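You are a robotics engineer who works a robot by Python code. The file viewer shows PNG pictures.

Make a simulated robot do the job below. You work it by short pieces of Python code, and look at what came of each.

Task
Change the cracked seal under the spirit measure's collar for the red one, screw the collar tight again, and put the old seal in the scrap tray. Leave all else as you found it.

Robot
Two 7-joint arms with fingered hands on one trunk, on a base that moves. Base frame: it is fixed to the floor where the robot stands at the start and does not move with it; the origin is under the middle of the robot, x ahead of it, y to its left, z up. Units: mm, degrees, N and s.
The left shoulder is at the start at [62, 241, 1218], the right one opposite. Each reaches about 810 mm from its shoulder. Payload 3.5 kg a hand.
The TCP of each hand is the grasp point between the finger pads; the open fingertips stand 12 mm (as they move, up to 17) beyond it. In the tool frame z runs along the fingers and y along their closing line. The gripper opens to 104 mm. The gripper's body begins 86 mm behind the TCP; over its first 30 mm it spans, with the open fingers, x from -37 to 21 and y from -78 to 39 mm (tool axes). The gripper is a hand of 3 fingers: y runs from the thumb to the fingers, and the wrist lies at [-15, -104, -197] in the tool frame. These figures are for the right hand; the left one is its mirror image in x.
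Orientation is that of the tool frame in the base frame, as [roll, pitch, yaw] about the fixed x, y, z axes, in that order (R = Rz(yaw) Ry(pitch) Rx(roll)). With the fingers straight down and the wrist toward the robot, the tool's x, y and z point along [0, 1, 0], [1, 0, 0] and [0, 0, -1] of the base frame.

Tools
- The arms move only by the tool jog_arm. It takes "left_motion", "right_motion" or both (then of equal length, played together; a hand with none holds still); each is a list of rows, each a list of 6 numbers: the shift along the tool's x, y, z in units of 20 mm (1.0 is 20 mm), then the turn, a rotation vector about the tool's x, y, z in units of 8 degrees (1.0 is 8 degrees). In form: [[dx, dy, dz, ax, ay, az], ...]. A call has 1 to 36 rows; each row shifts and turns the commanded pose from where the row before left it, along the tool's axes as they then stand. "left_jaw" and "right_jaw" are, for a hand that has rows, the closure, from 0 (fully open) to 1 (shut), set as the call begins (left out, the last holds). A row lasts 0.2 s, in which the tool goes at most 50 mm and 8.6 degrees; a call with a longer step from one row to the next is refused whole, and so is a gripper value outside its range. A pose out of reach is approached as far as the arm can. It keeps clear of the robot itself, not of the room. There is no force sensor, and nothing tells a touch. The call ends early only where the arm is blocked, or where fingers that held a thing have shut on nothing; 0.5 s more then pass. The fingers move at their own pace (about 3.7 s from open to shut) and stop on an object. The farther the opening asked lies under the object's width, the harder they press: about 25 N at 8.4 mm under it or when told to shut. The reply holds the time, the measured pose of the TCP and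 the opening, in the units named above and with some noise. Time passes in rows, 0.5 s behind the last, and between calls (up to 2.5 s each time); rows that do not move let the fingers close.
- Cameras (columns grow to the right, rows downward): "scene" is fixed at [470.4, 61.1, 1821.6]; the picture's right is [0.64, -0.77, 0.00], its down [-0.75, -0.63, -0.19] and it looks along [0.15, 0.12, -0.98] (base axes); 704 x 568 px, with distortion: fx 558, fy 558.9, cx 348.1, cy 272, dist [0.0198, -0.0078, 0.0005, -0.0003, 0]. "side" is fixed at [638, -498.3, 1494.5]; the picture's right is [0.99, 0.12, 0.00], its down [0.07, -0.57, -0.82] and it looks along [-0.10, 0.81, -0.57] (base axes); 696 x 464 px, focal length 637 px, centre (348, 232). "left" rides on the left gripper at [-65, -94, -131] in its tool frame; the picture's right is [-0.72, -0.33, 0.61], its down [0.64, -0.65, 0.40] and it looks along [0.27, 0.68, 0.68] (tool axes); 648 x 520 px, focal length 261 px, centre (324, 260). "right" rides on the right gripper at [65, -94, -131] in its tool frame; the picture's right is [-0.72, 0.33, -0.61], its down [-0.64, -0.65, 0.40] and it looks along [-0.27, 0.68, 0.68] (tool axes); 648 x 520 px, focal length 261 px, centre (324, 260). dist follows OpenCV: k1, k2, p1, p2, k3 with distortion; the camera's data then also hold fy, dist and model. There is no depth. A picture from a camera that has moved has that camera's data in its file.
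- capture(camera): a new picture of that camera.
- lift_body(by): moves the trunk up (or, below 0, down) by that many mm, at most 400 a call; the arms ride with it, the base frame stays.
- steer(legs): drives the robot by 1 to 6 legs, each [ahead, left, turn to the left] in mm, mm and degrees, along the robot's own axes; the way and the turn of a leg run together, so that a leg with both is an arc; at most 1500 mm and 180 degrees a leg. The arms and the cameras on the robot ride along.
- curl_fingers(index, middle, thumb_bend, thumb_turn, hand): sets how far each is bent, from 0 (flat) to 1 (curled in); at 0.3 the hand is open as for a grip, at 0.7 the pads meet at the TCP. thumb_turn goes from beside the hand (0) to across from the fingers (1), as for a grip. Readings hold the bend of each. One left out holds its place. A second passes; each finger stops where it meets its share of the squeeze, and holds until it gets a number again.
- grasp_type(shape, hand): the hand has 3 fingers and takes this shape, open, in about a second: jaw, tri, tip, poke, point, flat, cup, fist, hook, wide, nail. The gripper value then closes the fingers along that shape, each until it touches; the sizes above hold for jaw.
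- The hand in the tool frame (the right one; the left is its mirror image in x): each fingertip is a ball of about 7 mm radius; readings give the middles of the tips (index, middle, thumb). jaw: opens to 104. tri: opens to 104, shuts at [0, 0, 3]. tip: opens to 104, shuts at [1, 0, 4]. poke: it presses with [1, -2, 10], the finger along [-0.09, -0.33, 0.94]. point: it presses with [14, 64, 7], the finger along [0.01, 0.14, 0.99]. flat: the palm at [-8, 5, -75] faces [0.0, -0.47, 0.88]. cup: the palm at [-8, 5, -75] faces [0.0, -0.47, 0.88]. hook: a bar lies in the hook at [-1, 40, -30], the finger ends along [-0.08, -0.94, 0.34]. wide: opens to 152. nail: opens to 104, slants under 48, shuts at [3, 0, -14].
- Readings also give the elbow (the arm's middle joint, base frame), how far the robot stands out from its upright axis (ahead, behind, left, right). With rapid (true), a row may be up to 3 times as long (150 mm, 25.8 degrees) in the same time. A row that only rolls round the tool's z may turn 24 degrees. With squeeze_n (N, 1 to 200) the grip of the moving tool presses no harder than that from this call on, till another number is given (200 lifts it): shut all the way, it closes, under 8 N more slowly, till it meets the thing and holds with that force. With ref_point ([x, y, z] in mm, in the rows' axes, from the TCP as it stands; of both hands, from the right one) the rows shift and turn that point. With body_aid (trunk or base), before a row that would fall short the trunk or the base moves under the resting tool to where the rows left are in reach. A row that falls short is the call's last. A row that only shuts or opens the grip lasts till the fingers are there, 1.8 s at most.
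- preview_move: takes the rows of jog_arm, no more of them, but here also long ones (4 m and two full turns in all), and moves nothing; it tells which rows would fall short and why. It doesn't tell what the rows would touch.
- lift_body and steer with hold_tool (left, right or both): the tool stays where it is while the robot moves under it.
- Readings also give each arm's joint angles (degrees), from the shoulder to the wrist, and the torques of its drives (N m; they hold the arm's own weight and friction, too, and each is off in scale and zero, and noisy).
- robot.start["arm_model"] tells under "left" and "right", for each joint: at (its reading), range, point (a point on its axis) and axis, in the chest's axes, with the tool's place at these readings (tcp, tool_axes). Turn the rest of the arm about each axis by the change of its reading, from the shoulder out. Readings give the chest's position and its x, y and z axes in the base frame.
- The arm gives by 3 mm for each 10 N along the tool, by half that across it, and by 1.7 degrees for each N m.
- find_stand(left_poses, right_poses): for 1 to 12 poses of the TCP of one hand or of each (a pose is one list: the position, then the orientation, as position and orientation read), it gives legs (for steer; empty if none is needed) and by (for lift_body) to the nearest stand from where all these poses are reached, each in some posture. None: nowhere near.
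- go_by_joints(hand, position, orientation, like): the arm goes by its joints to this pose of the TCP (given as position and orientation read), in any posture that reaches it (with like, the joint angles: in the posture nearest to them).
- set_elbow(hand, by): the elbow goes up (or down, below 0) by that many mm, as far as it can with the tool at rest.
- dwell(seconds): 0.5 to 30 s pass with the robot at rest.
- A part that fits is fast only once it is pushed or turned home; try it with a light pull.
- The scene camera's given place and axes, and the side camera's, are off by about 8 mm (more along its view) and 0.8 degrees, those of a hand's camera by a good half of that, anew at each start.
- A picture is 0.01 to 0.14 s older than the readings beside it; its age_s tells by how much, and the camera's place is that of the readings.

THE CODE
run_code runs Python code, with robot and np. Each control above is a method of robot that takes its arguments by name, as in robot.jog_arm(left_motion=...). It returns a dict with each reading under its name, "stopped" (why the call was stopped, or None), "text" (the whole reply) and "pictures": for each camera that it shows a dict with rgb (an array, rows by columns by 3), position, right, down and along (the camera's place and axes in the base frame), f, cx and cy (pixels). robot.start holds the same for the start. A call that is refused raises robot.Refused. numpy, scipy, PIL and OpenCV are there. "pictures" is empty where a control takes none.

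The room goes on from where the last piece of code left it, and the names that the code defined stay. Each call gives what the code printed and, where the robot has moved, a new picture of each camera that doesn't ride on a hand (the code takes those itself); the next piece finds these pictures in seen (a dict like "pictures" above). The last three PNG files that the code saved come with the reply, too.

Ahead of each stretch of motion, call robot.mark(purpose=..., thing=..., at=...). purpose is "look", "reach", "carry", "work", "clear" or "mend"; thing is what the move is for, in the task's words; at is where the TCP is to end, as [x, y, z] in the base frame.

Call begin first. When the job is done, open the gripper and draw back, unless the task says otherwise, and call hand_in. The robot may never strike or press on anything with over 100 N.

Request:
begin()

```text
The code runs in /workdir/runs/start0.
time_s: 0.0
left_position: [460.0, 333.1, 1103.6]
left_orientation: [179.9, 0.0, 90.0]
left_finger_gap: 103.5
left_shape: jaw
left_bend: [0.3, 0.3, 0.3, 0.97]
left_fingertips: [[-6.3, 58.9, 3.3], [10.9, 58.3, 3.8], [0.0, -59.3, 2.0]]
left_joint angles: [48.3, 45.2, -3.7, 124.1, 51.7, -114.9, 28.7]
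left_joint torques: [9.35, 5.62, 3.1, 1.61, -0.35, 0.38, 0.13]
left_elbow: [224.9, 452.5, 1077.3]
right_position: [464.8, -87.4, 1170.4]
right_orientation: [-179.9, 0.0, 90.0]
right_finger_gap: 103.4
right_shape: jaw
right_bend: [0.3, 0.3, 0.3, 0.97]
right_fingertips: [[6.4, 57.5, 3.1], [-11.7, 59.0, 3.8], [0.0, -58.7, 2.0]]
right_joint angles: [95.1, 24.4, -57.3, 114.8, 61.8, -115.2, 73.7]
right_joint torques: [8.28, 0.01, 6.71, -0.3, -0.59, 0.31, -0.02]
right_elbow: [349.4, -344.8, 1225.7]
trunk travel left (down, up): [-314.0, 440.0]
robot x, y, heading: [0.6, 2.7, 0.2]
stands out: [540.0, 240.0, 530.0, 413.0]
chest position: [42.1, -0.8, 1219.8]
chest axes: [[0.9932, 0.0, -0.1162], [0.0, 1.0, 0.0], [0.1162, 0.0, 0.9932]]
at 0 s; pictures: scene, side
```

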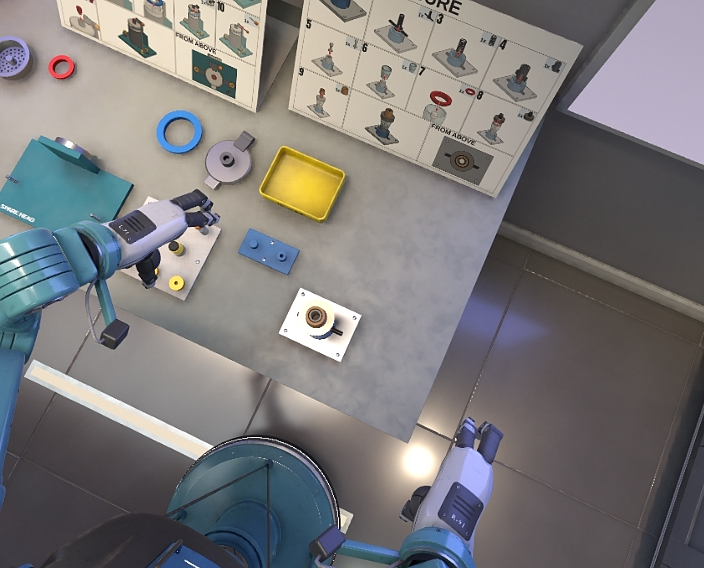

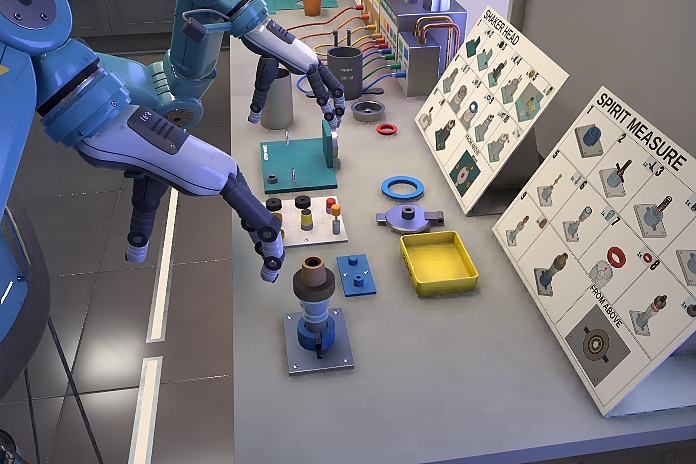

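```python
from PIL import Image
import cv2, json
print(robot.start.keys())
print(robot.start['text'])
print(robot.start['arm_model'])
P={}
for c in ['scene','side','left','right']:
    r=robot.capture(camera=c)
    P[c]=r['pictures'][c]
    print(c,{k:v for k,v in P[c].items() if k!='rgb'})
def crop(img,box,s,name):
    im=Image.fromarray(np.asarray(img).astype(np.uint8)).crop(box)
    im=im.resize((int(im.width*s),int(im.height*s)),Image.LANCZOS); im.save(name)
crop(P['side']['rgb'],(480,70,696,430),4,'a.png')
crop(P['left']['rgb'],(0,0,648,520),2,'b.png')
crop(P['right']['rgb'],(0,0,648,520),2,'c.png')
```

```text
dict_keys(['stopped', 'text', 'time_s', 'left_position', 'left_orientation', 'left_finger_gap', 'left_shape', 'left_bend', 'left_fingertips', 'left_joint angles', 'left_joint torques', 'left_elbow', 'right_position', 'right_orientation', 'right_finger_gap', 'right_shape', 'right_bend', 'right_fingertips', 'right_joint angles', 'right_joint torques', 'right_elbow', 'trunk travel left (down, up)', 'robot x, y, heading', 'stands out', 'chest position', 'chest axes', 'pictures', 'arm_model'])
time_s: 0.0
left_position: [460.0, 333.1, 1103.6]
left_orientation: [179.9, 0.0, 90.0]
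left_finger_gap: 103.5
left_shape: jaw
left_bend: [0.3, 0.3, 0.3, 0.97]
left_fingertips: [[-6.3, 58.9, 3.3], [10.9, 58.3, 3.8], [0.0, -59.3, 2.0]]
left_joint angles: [48.3, 45.2, -3.7, 124.1, 51.7, -114.9, 28.7]
left_joint torques: [9.35, 5.62, 3.1, 1.61, -0.35, 0.38, 0.13]
left_elbow: [224.9, 452.5, 1077.3]
right_position: [464.8, -87.4, 1170.4]
right_orientation: [-179.9, 0.0, 90.0]
right_finger_gap: 103.4
right_shape: jaw
right_bend: [0.3, 0.3, 0.3, 0.97]
right_fingertips: [[6.4, 57.5, 3.1], [-11.7, 59.0, 3.8], [0.0, -58.7, 2.0]]
right_joint angles: [95.1, 24.4, -57.3, 114.8, 61.8, -115.2, 73.7]
right_joint torques: [8.28, 0.01, 6.71, -0.3, -0.59, 0.31, -0.02]
right_elbow: [349.4, -344.8, 1225.7]
trunk travel left (down, up): [-314.0, 440.0]
robot x, y, heading: [0.6, 2.7, 0.2]
stands out: [540.0, 240.0, 530.0, 413.0]
chest position: [42.1, -0.8, 1219.8]
chest axes: [[0.9932, 0.0, -0.1162], [0.0, 1.0, 0.0], [0.1162, 0.0, 0.9932]]
{'left': {'at': [48.25, 45.24, -3.75, 124.09, 51.66, -114.9, 28.73], 'range': [[-66.0, 170.0], [-23.0, 147.0], [-147.0, 147.0], [2.0, 144.0], [-164.0, 164.0], [-115.0, 115.0], [-172.0, 172.0]], 'point': [[20.0, 173.5, 0.0], [20.0, 240.5, 0.0], [67.5, 304.8, -42.4], [198.5, 453.4, -120.9], [247.6, 430.7, -44.5], [301.5, 348.1, 117.1], [339.5, 348.1, 77.3]], 'axis': [[0.0, -1.0, 0.0], [0.6658, 0.0, 0.7461], [-0.5254, -0.7101, 0.4688], [0.4851, -0.7026, -0.5205], [-0.2845, 0.436, -0.8538], [-0.3477, -0.8769, -0.332], [-0.6906, -0.0001, 0.7233]], 'slides': [False, False, False, False, False, False, False], 'tcp': [428.2, 333.0, -66.6], 'tool_axes': [[-0.0001, 1.0, 0.0], [0.9932, 0.0001, 0.1162], [0.1162, 0.0, -0.9932]]}, 'right': {'at': [95.14, 24.4, -57.28, 114.82, 61.75, -115.17, 73.71], 'range': [[-66.0, 170.0], [-23.0, 147.0], [-147.0, 147.0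], [2.0, 144.0], [-164.0, 164.0], [-115.0, 115.0], [-172.0, 172.0]], 'point': [[20.0, -173.5, 0.0], [20.0, -240.5, 0.0], [102.1, -277.9, 7.4], [302.1, -343.1, 40.9], [319.5, -267.2, 92.9], [298.6, -102.7, 184.3], [336.6, -102.7, 144.5]], 'axis': [[0.0, -1.0, 0.0], [0.0895, 0.0, -0.996], [0.9071, -0.4131, 0.0815], [-0.2977, -0.4922, 0.818], [-0.1106, 0.8688, 0.4826], [0.6945, -0.2798, 0.6629], [0.6905, 0.0002, -0.7233]], 'slides': [False, False, False, False, False, False, False], 'tcp': [425.2, -87.6, 0.5], 'tool_axes': [[-0.0007, 1.0, -0.0004], [0.9932, 0.0007, 0.1162], [0.1162, -0.0003, -0.9932]]}}
scene {'position': array([ 470.4,   61.1, 1821.6]), 'right': array([ 0.6428, -0.766 ,  0.    ]), 'down': array([-0.7519, -0.6309, -0.1915]), 'along': array([ 0.1467,  0.1231, -0.9815]), 'f': 558.0, 'cx': 348.1, 'cy': 272.0, 'fy': 558.9, 'dist': array([ 0.0198, -0.0078,  0.0005, -0.0003,  0.    ]), 'model': 'radial', 'age_s': 0.081}
side {'position': array([ 638. , -498.3, 1494.5]), 'right': array([0.9932, 0.1167, 0.    ]), 'down': array([ 0.0671, -0.5706, -0.8185]), 'along': array([-0.0955,  0.8129, -0.5745]), 'f': 637.4, 'cx': 348.0, 'cy': 232.0, 'age_s': 0.1}
left {'position': array([ 366. ,  268.3, 1235. ]), 'right': array([-0.3271, -0.7185, -0.6137]), 'down': array([-0.6517,  0.6419, -0.4041]), 'along': array([ 0.6844,  0.2678, -0.6782]), 'f': 260.6, 'cx': 324.0, 'cy': 260.0, 'age_s': 0.095}
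right {'position': array([ 369.5,  -22.2, 1302.5]), 'right': array([ 0.327 , -0.7184,  0.614 ]), 'down': array([-0.6527, -0.6416, -0.4029]), 'along': array([ 0.6834, -0.269 , -0.6787]), 'f': 260.6, 'cx': 324.0, 'cy': 260.0, 'age_s': 0.108}
at 0 s; pictures: a.png, b.png, c.png
```

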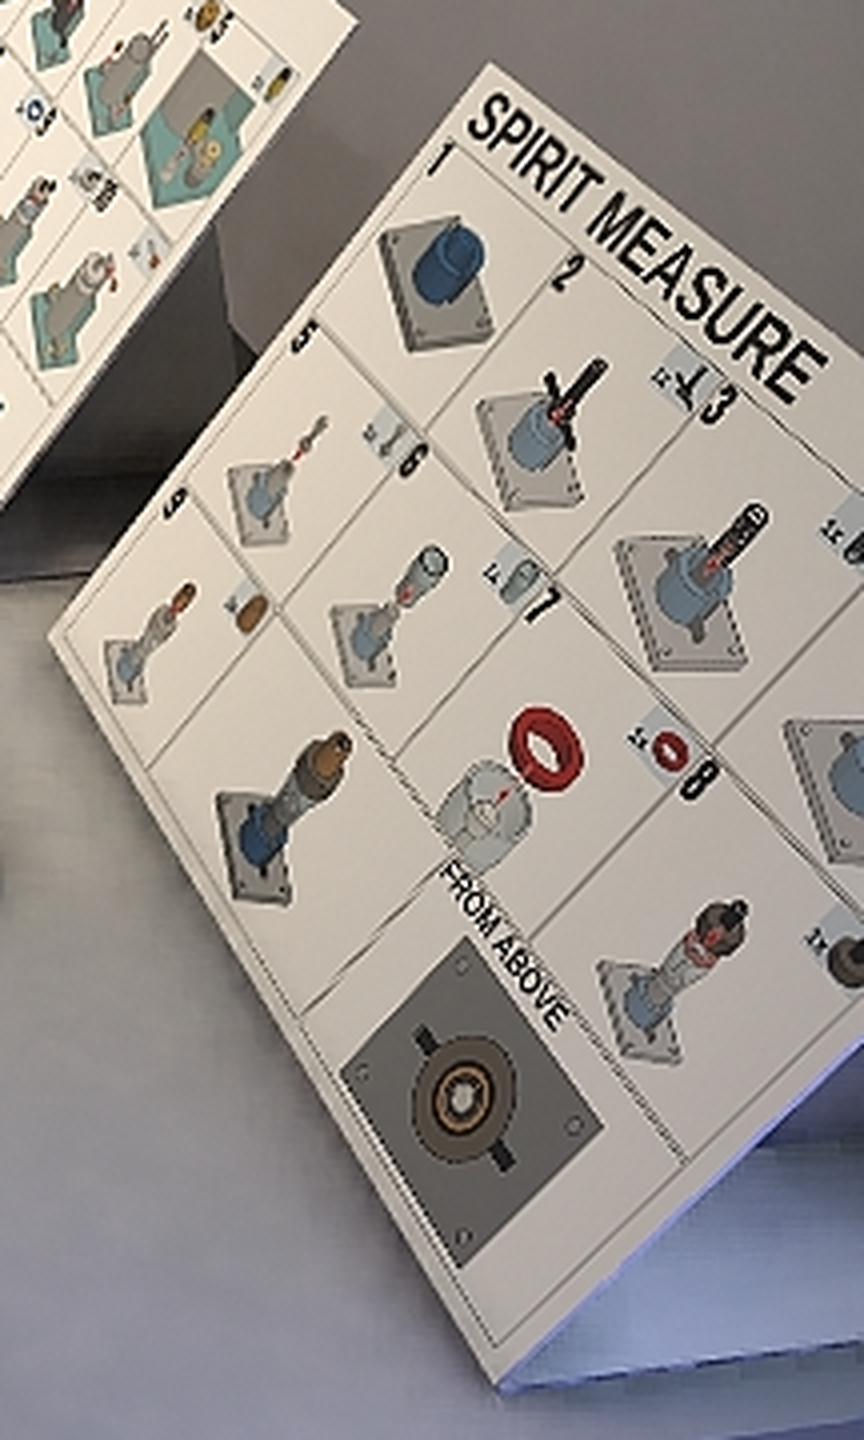

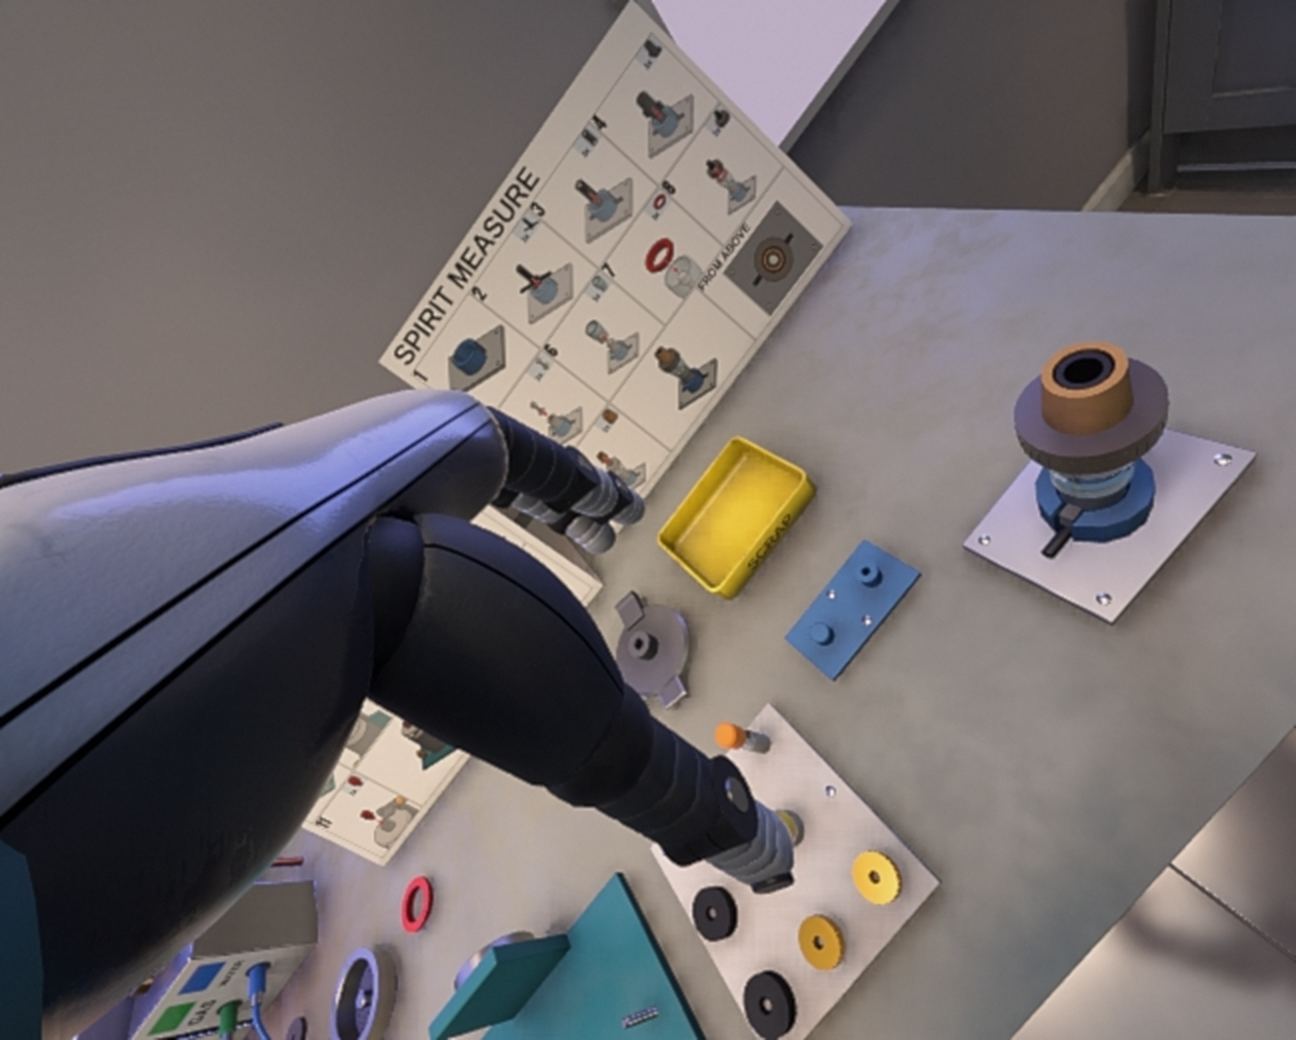

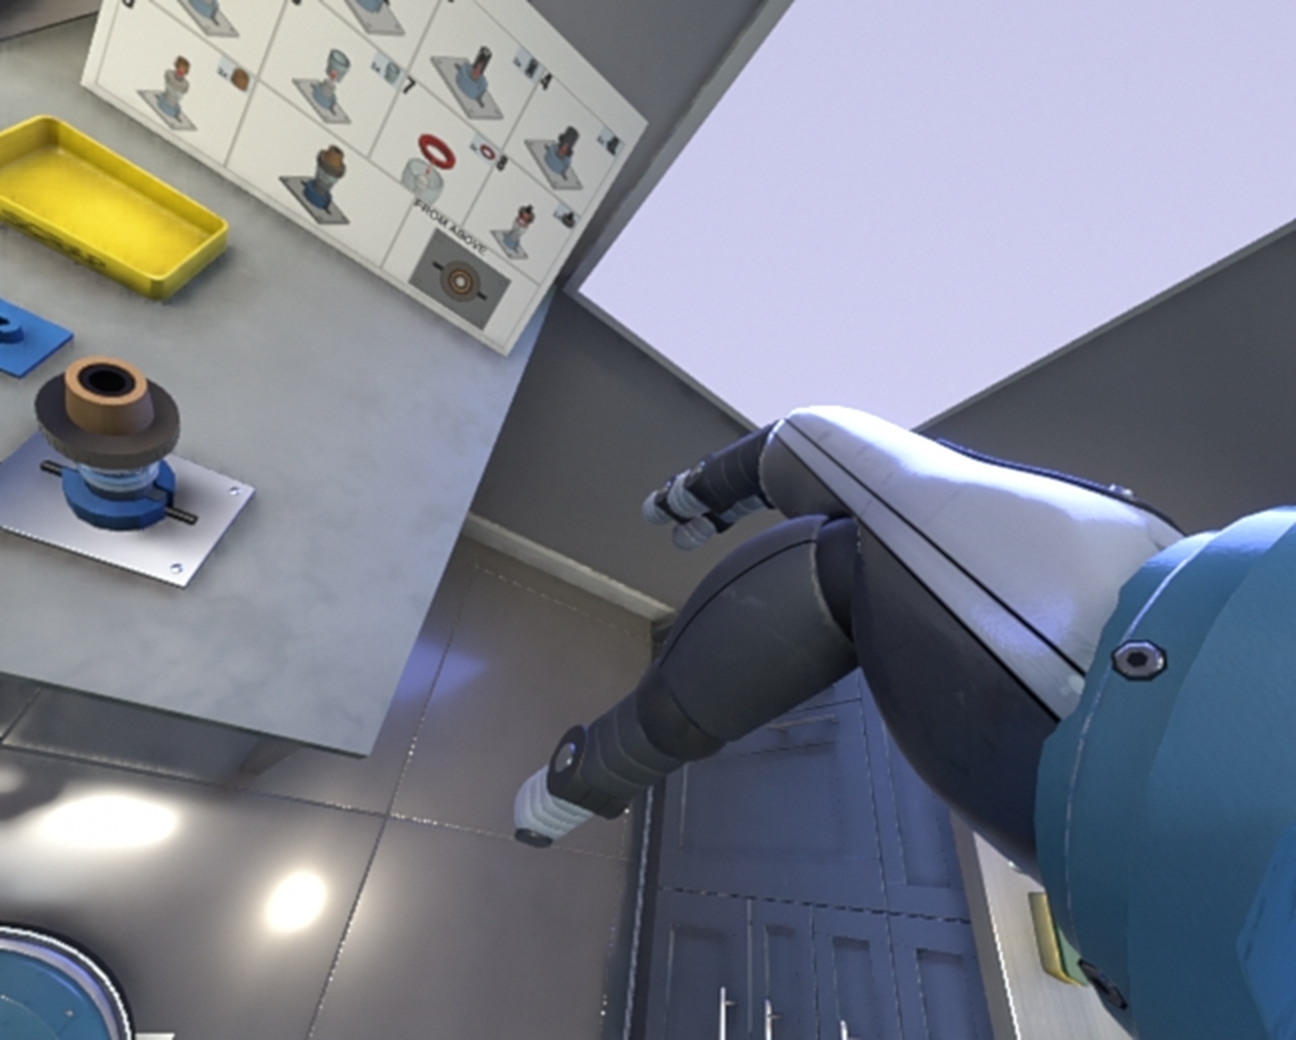

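```python
def avgcap(c,n=6):
    ims=[];ps=[]
    for i in range(n):
        p=robot.capture(camera=c)['pictures'][c]; ims.append(p['rgb'].astype(float)); ps.append(p)
    q=dict(p); q['rgb']=np.mean(ims,0)
    for k in ['position','right','down','along']:
        q[k]=np.mean([np.array(x[k]) for x in ps],0)
    return q
for c in P: P[c]=avgcap(c)
P0=dict(P)
def crop(img,box,s,name=None):
    im=Image.fromarray(np.clip(np.asarray(img),0,255).astype(np.uint8)).crop(box)
    im=im.resize((int(im.width*s),int(im.height*s)),Image.BICUBIC)
    if name: im.save(name)
    return im
def mont(ims,name):
    W=sum(i.width for i in ims);H=max(i.height for i in ims)
    o=Image.new('RGB',(W,H));x=0
    for i in ims: o.paste(i,(x,0)); x+=i.width
    o.save(name)
mont([crop(P['side']['rgb'],(270,240,370,390),7),crop(P['scene']['rgb'],(270,275,370,375),7)],'a.png')
mont([crop(P['left']['rgb'],(475,155,635,320),5),crop(P['right']['rgb'],(0,160,140,310),5)],'b.png')
crop(P['scene']['rgb'],(280,0,590,200),5,'c.png')
```

```text
at 0 s; pictures: a.png, b.png, c.png
```

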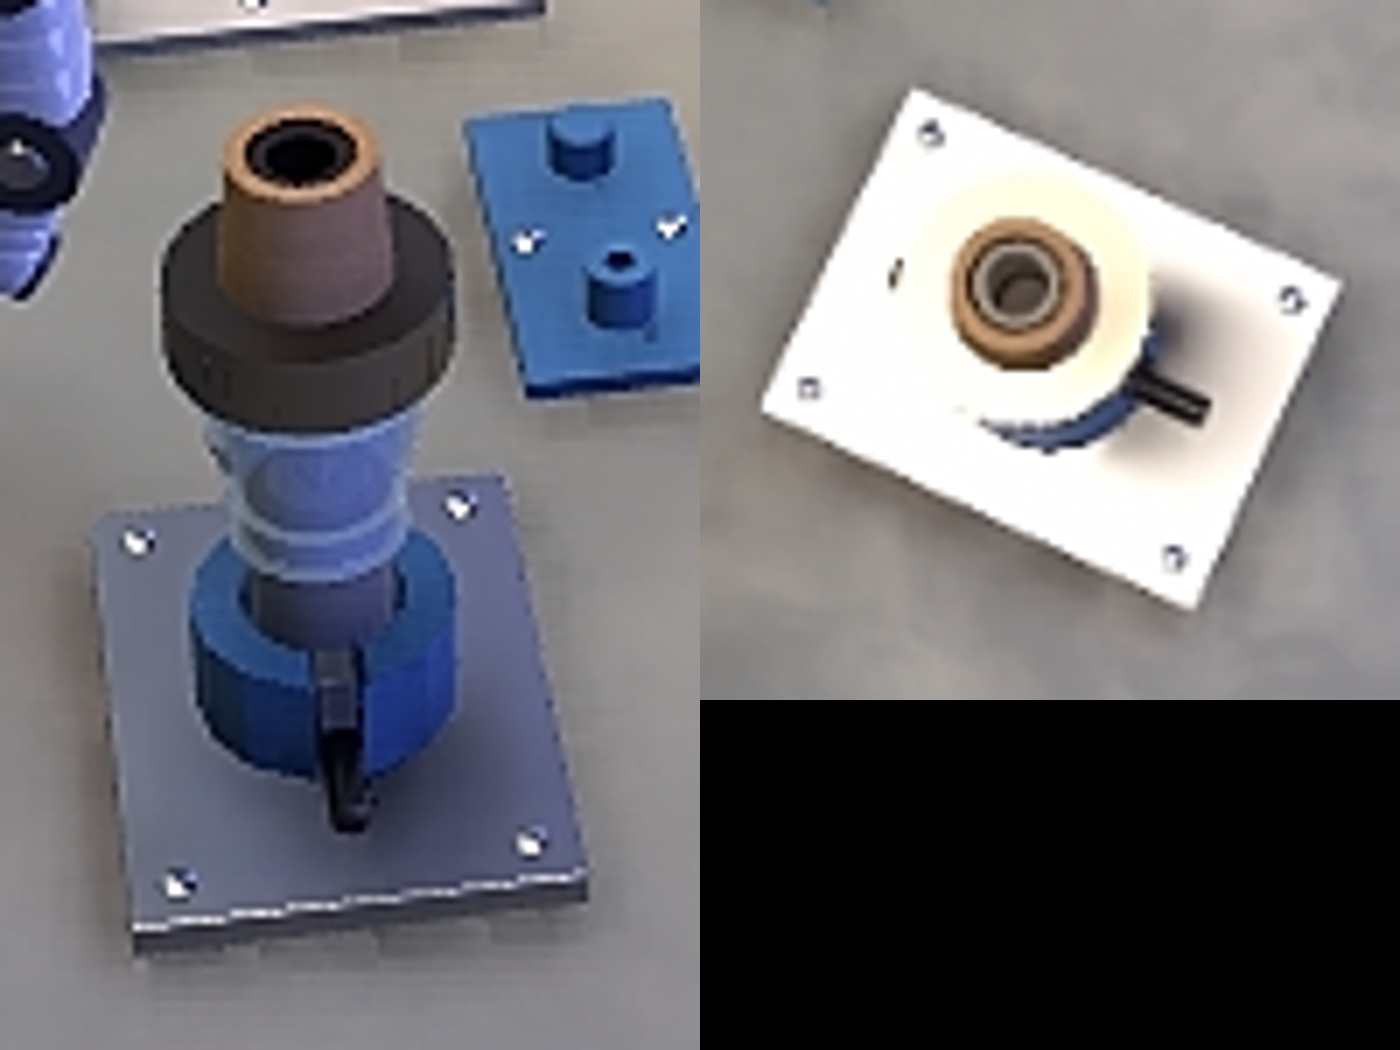

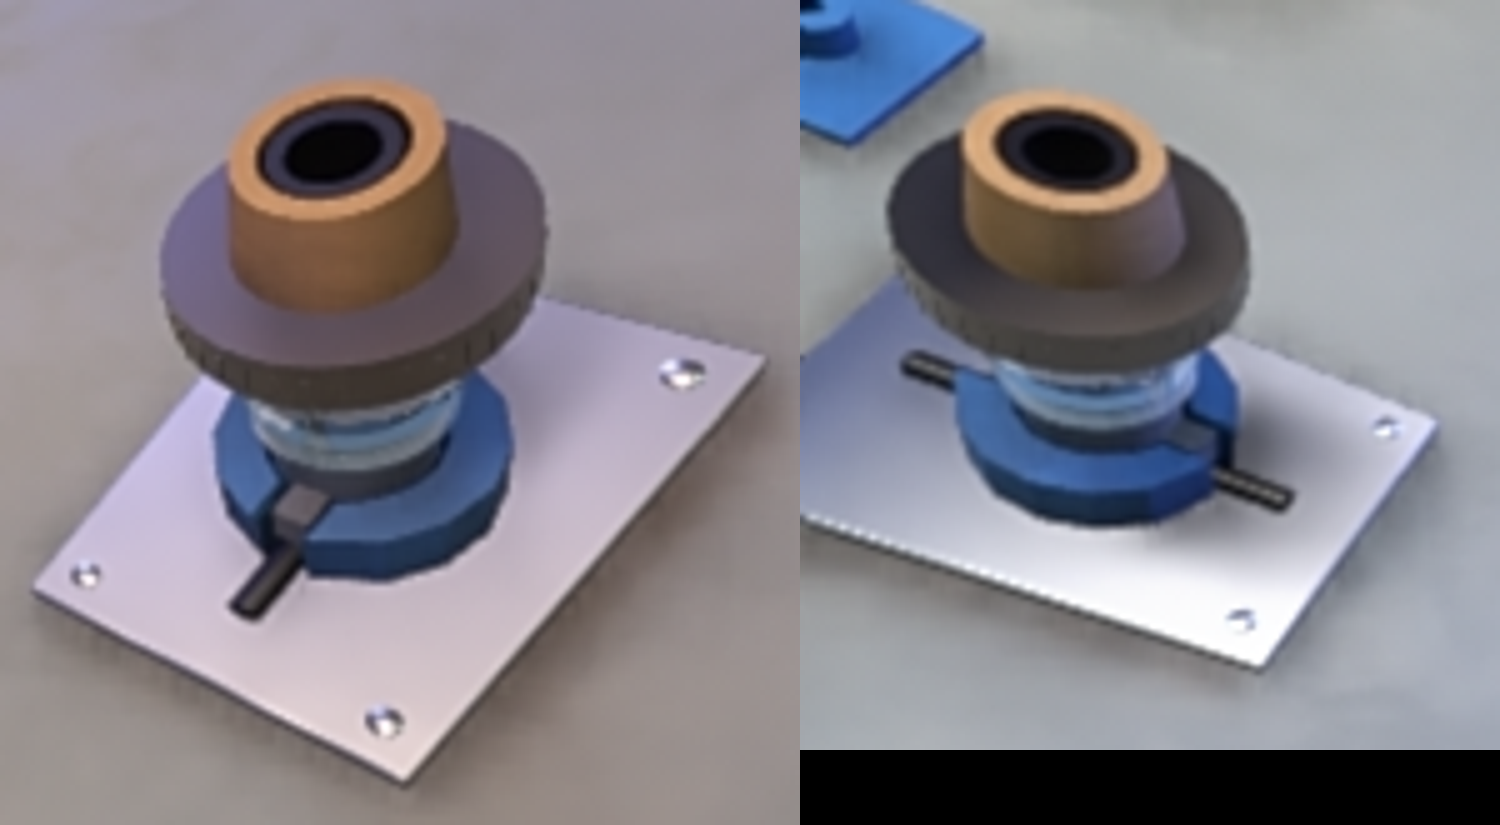

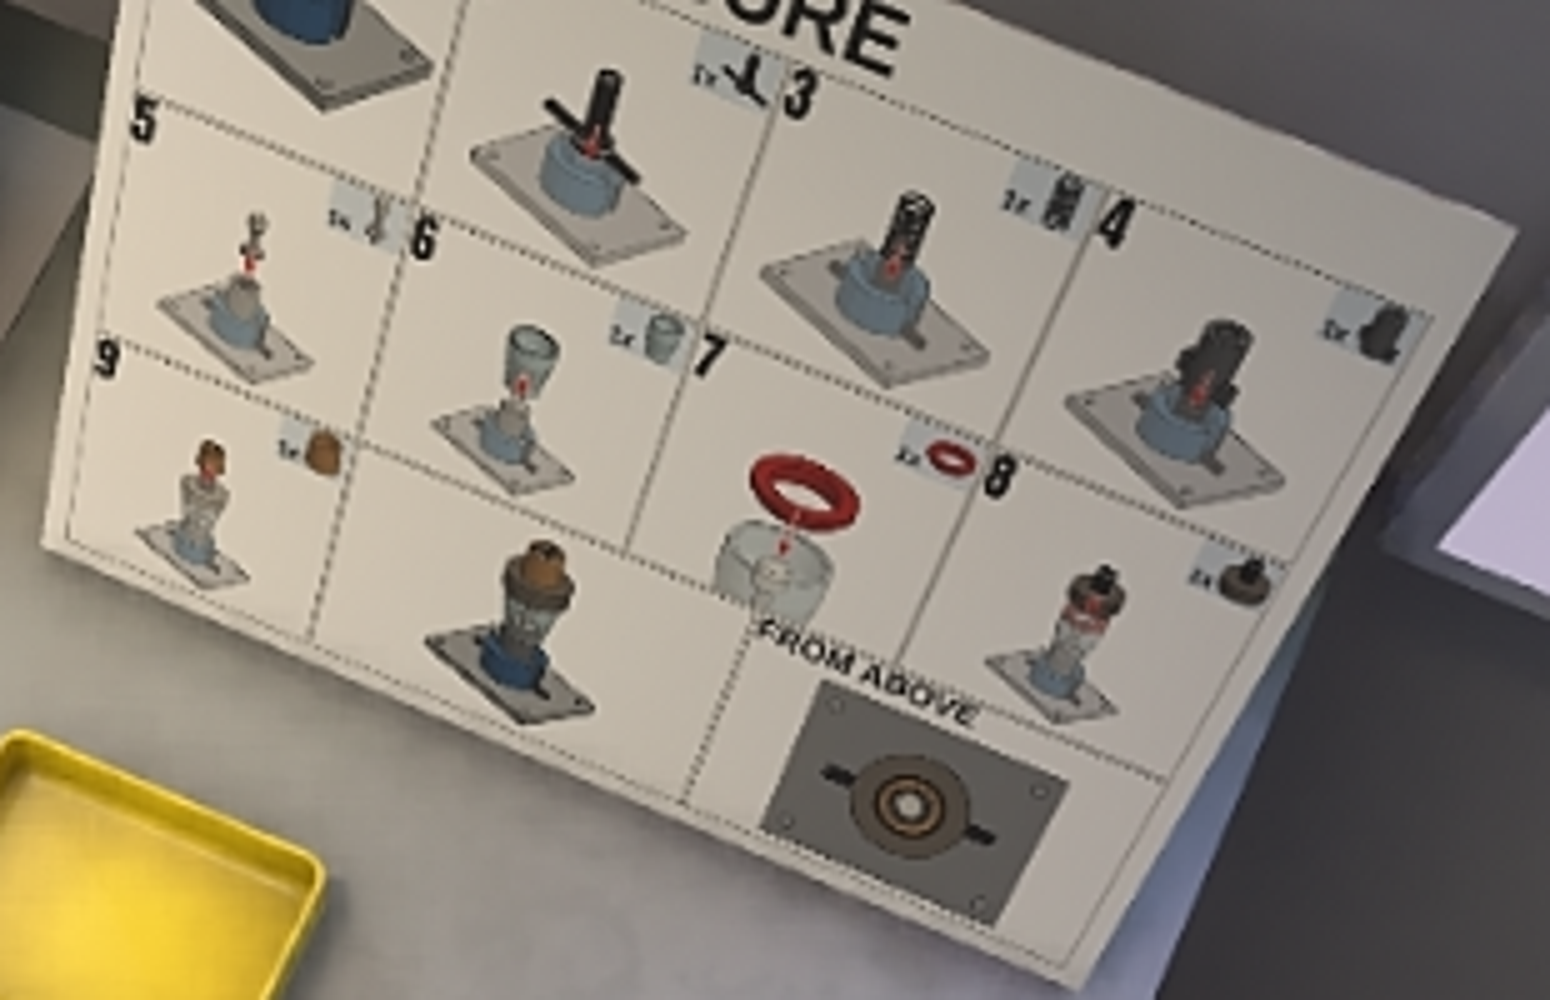

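```python
mont([crop(P['side']['rgb'],(240,90,500,310),6)],'a.png')
mont([crop(P['scene']['rgb'],(0,20,360,310),4.5)],'b.png')
mont([crop(P['left']['rgb'],(150,200,490,520),4.5)],'c.png')
```

```text
at 0 s; pictures: a.png, b.png, c.png
```

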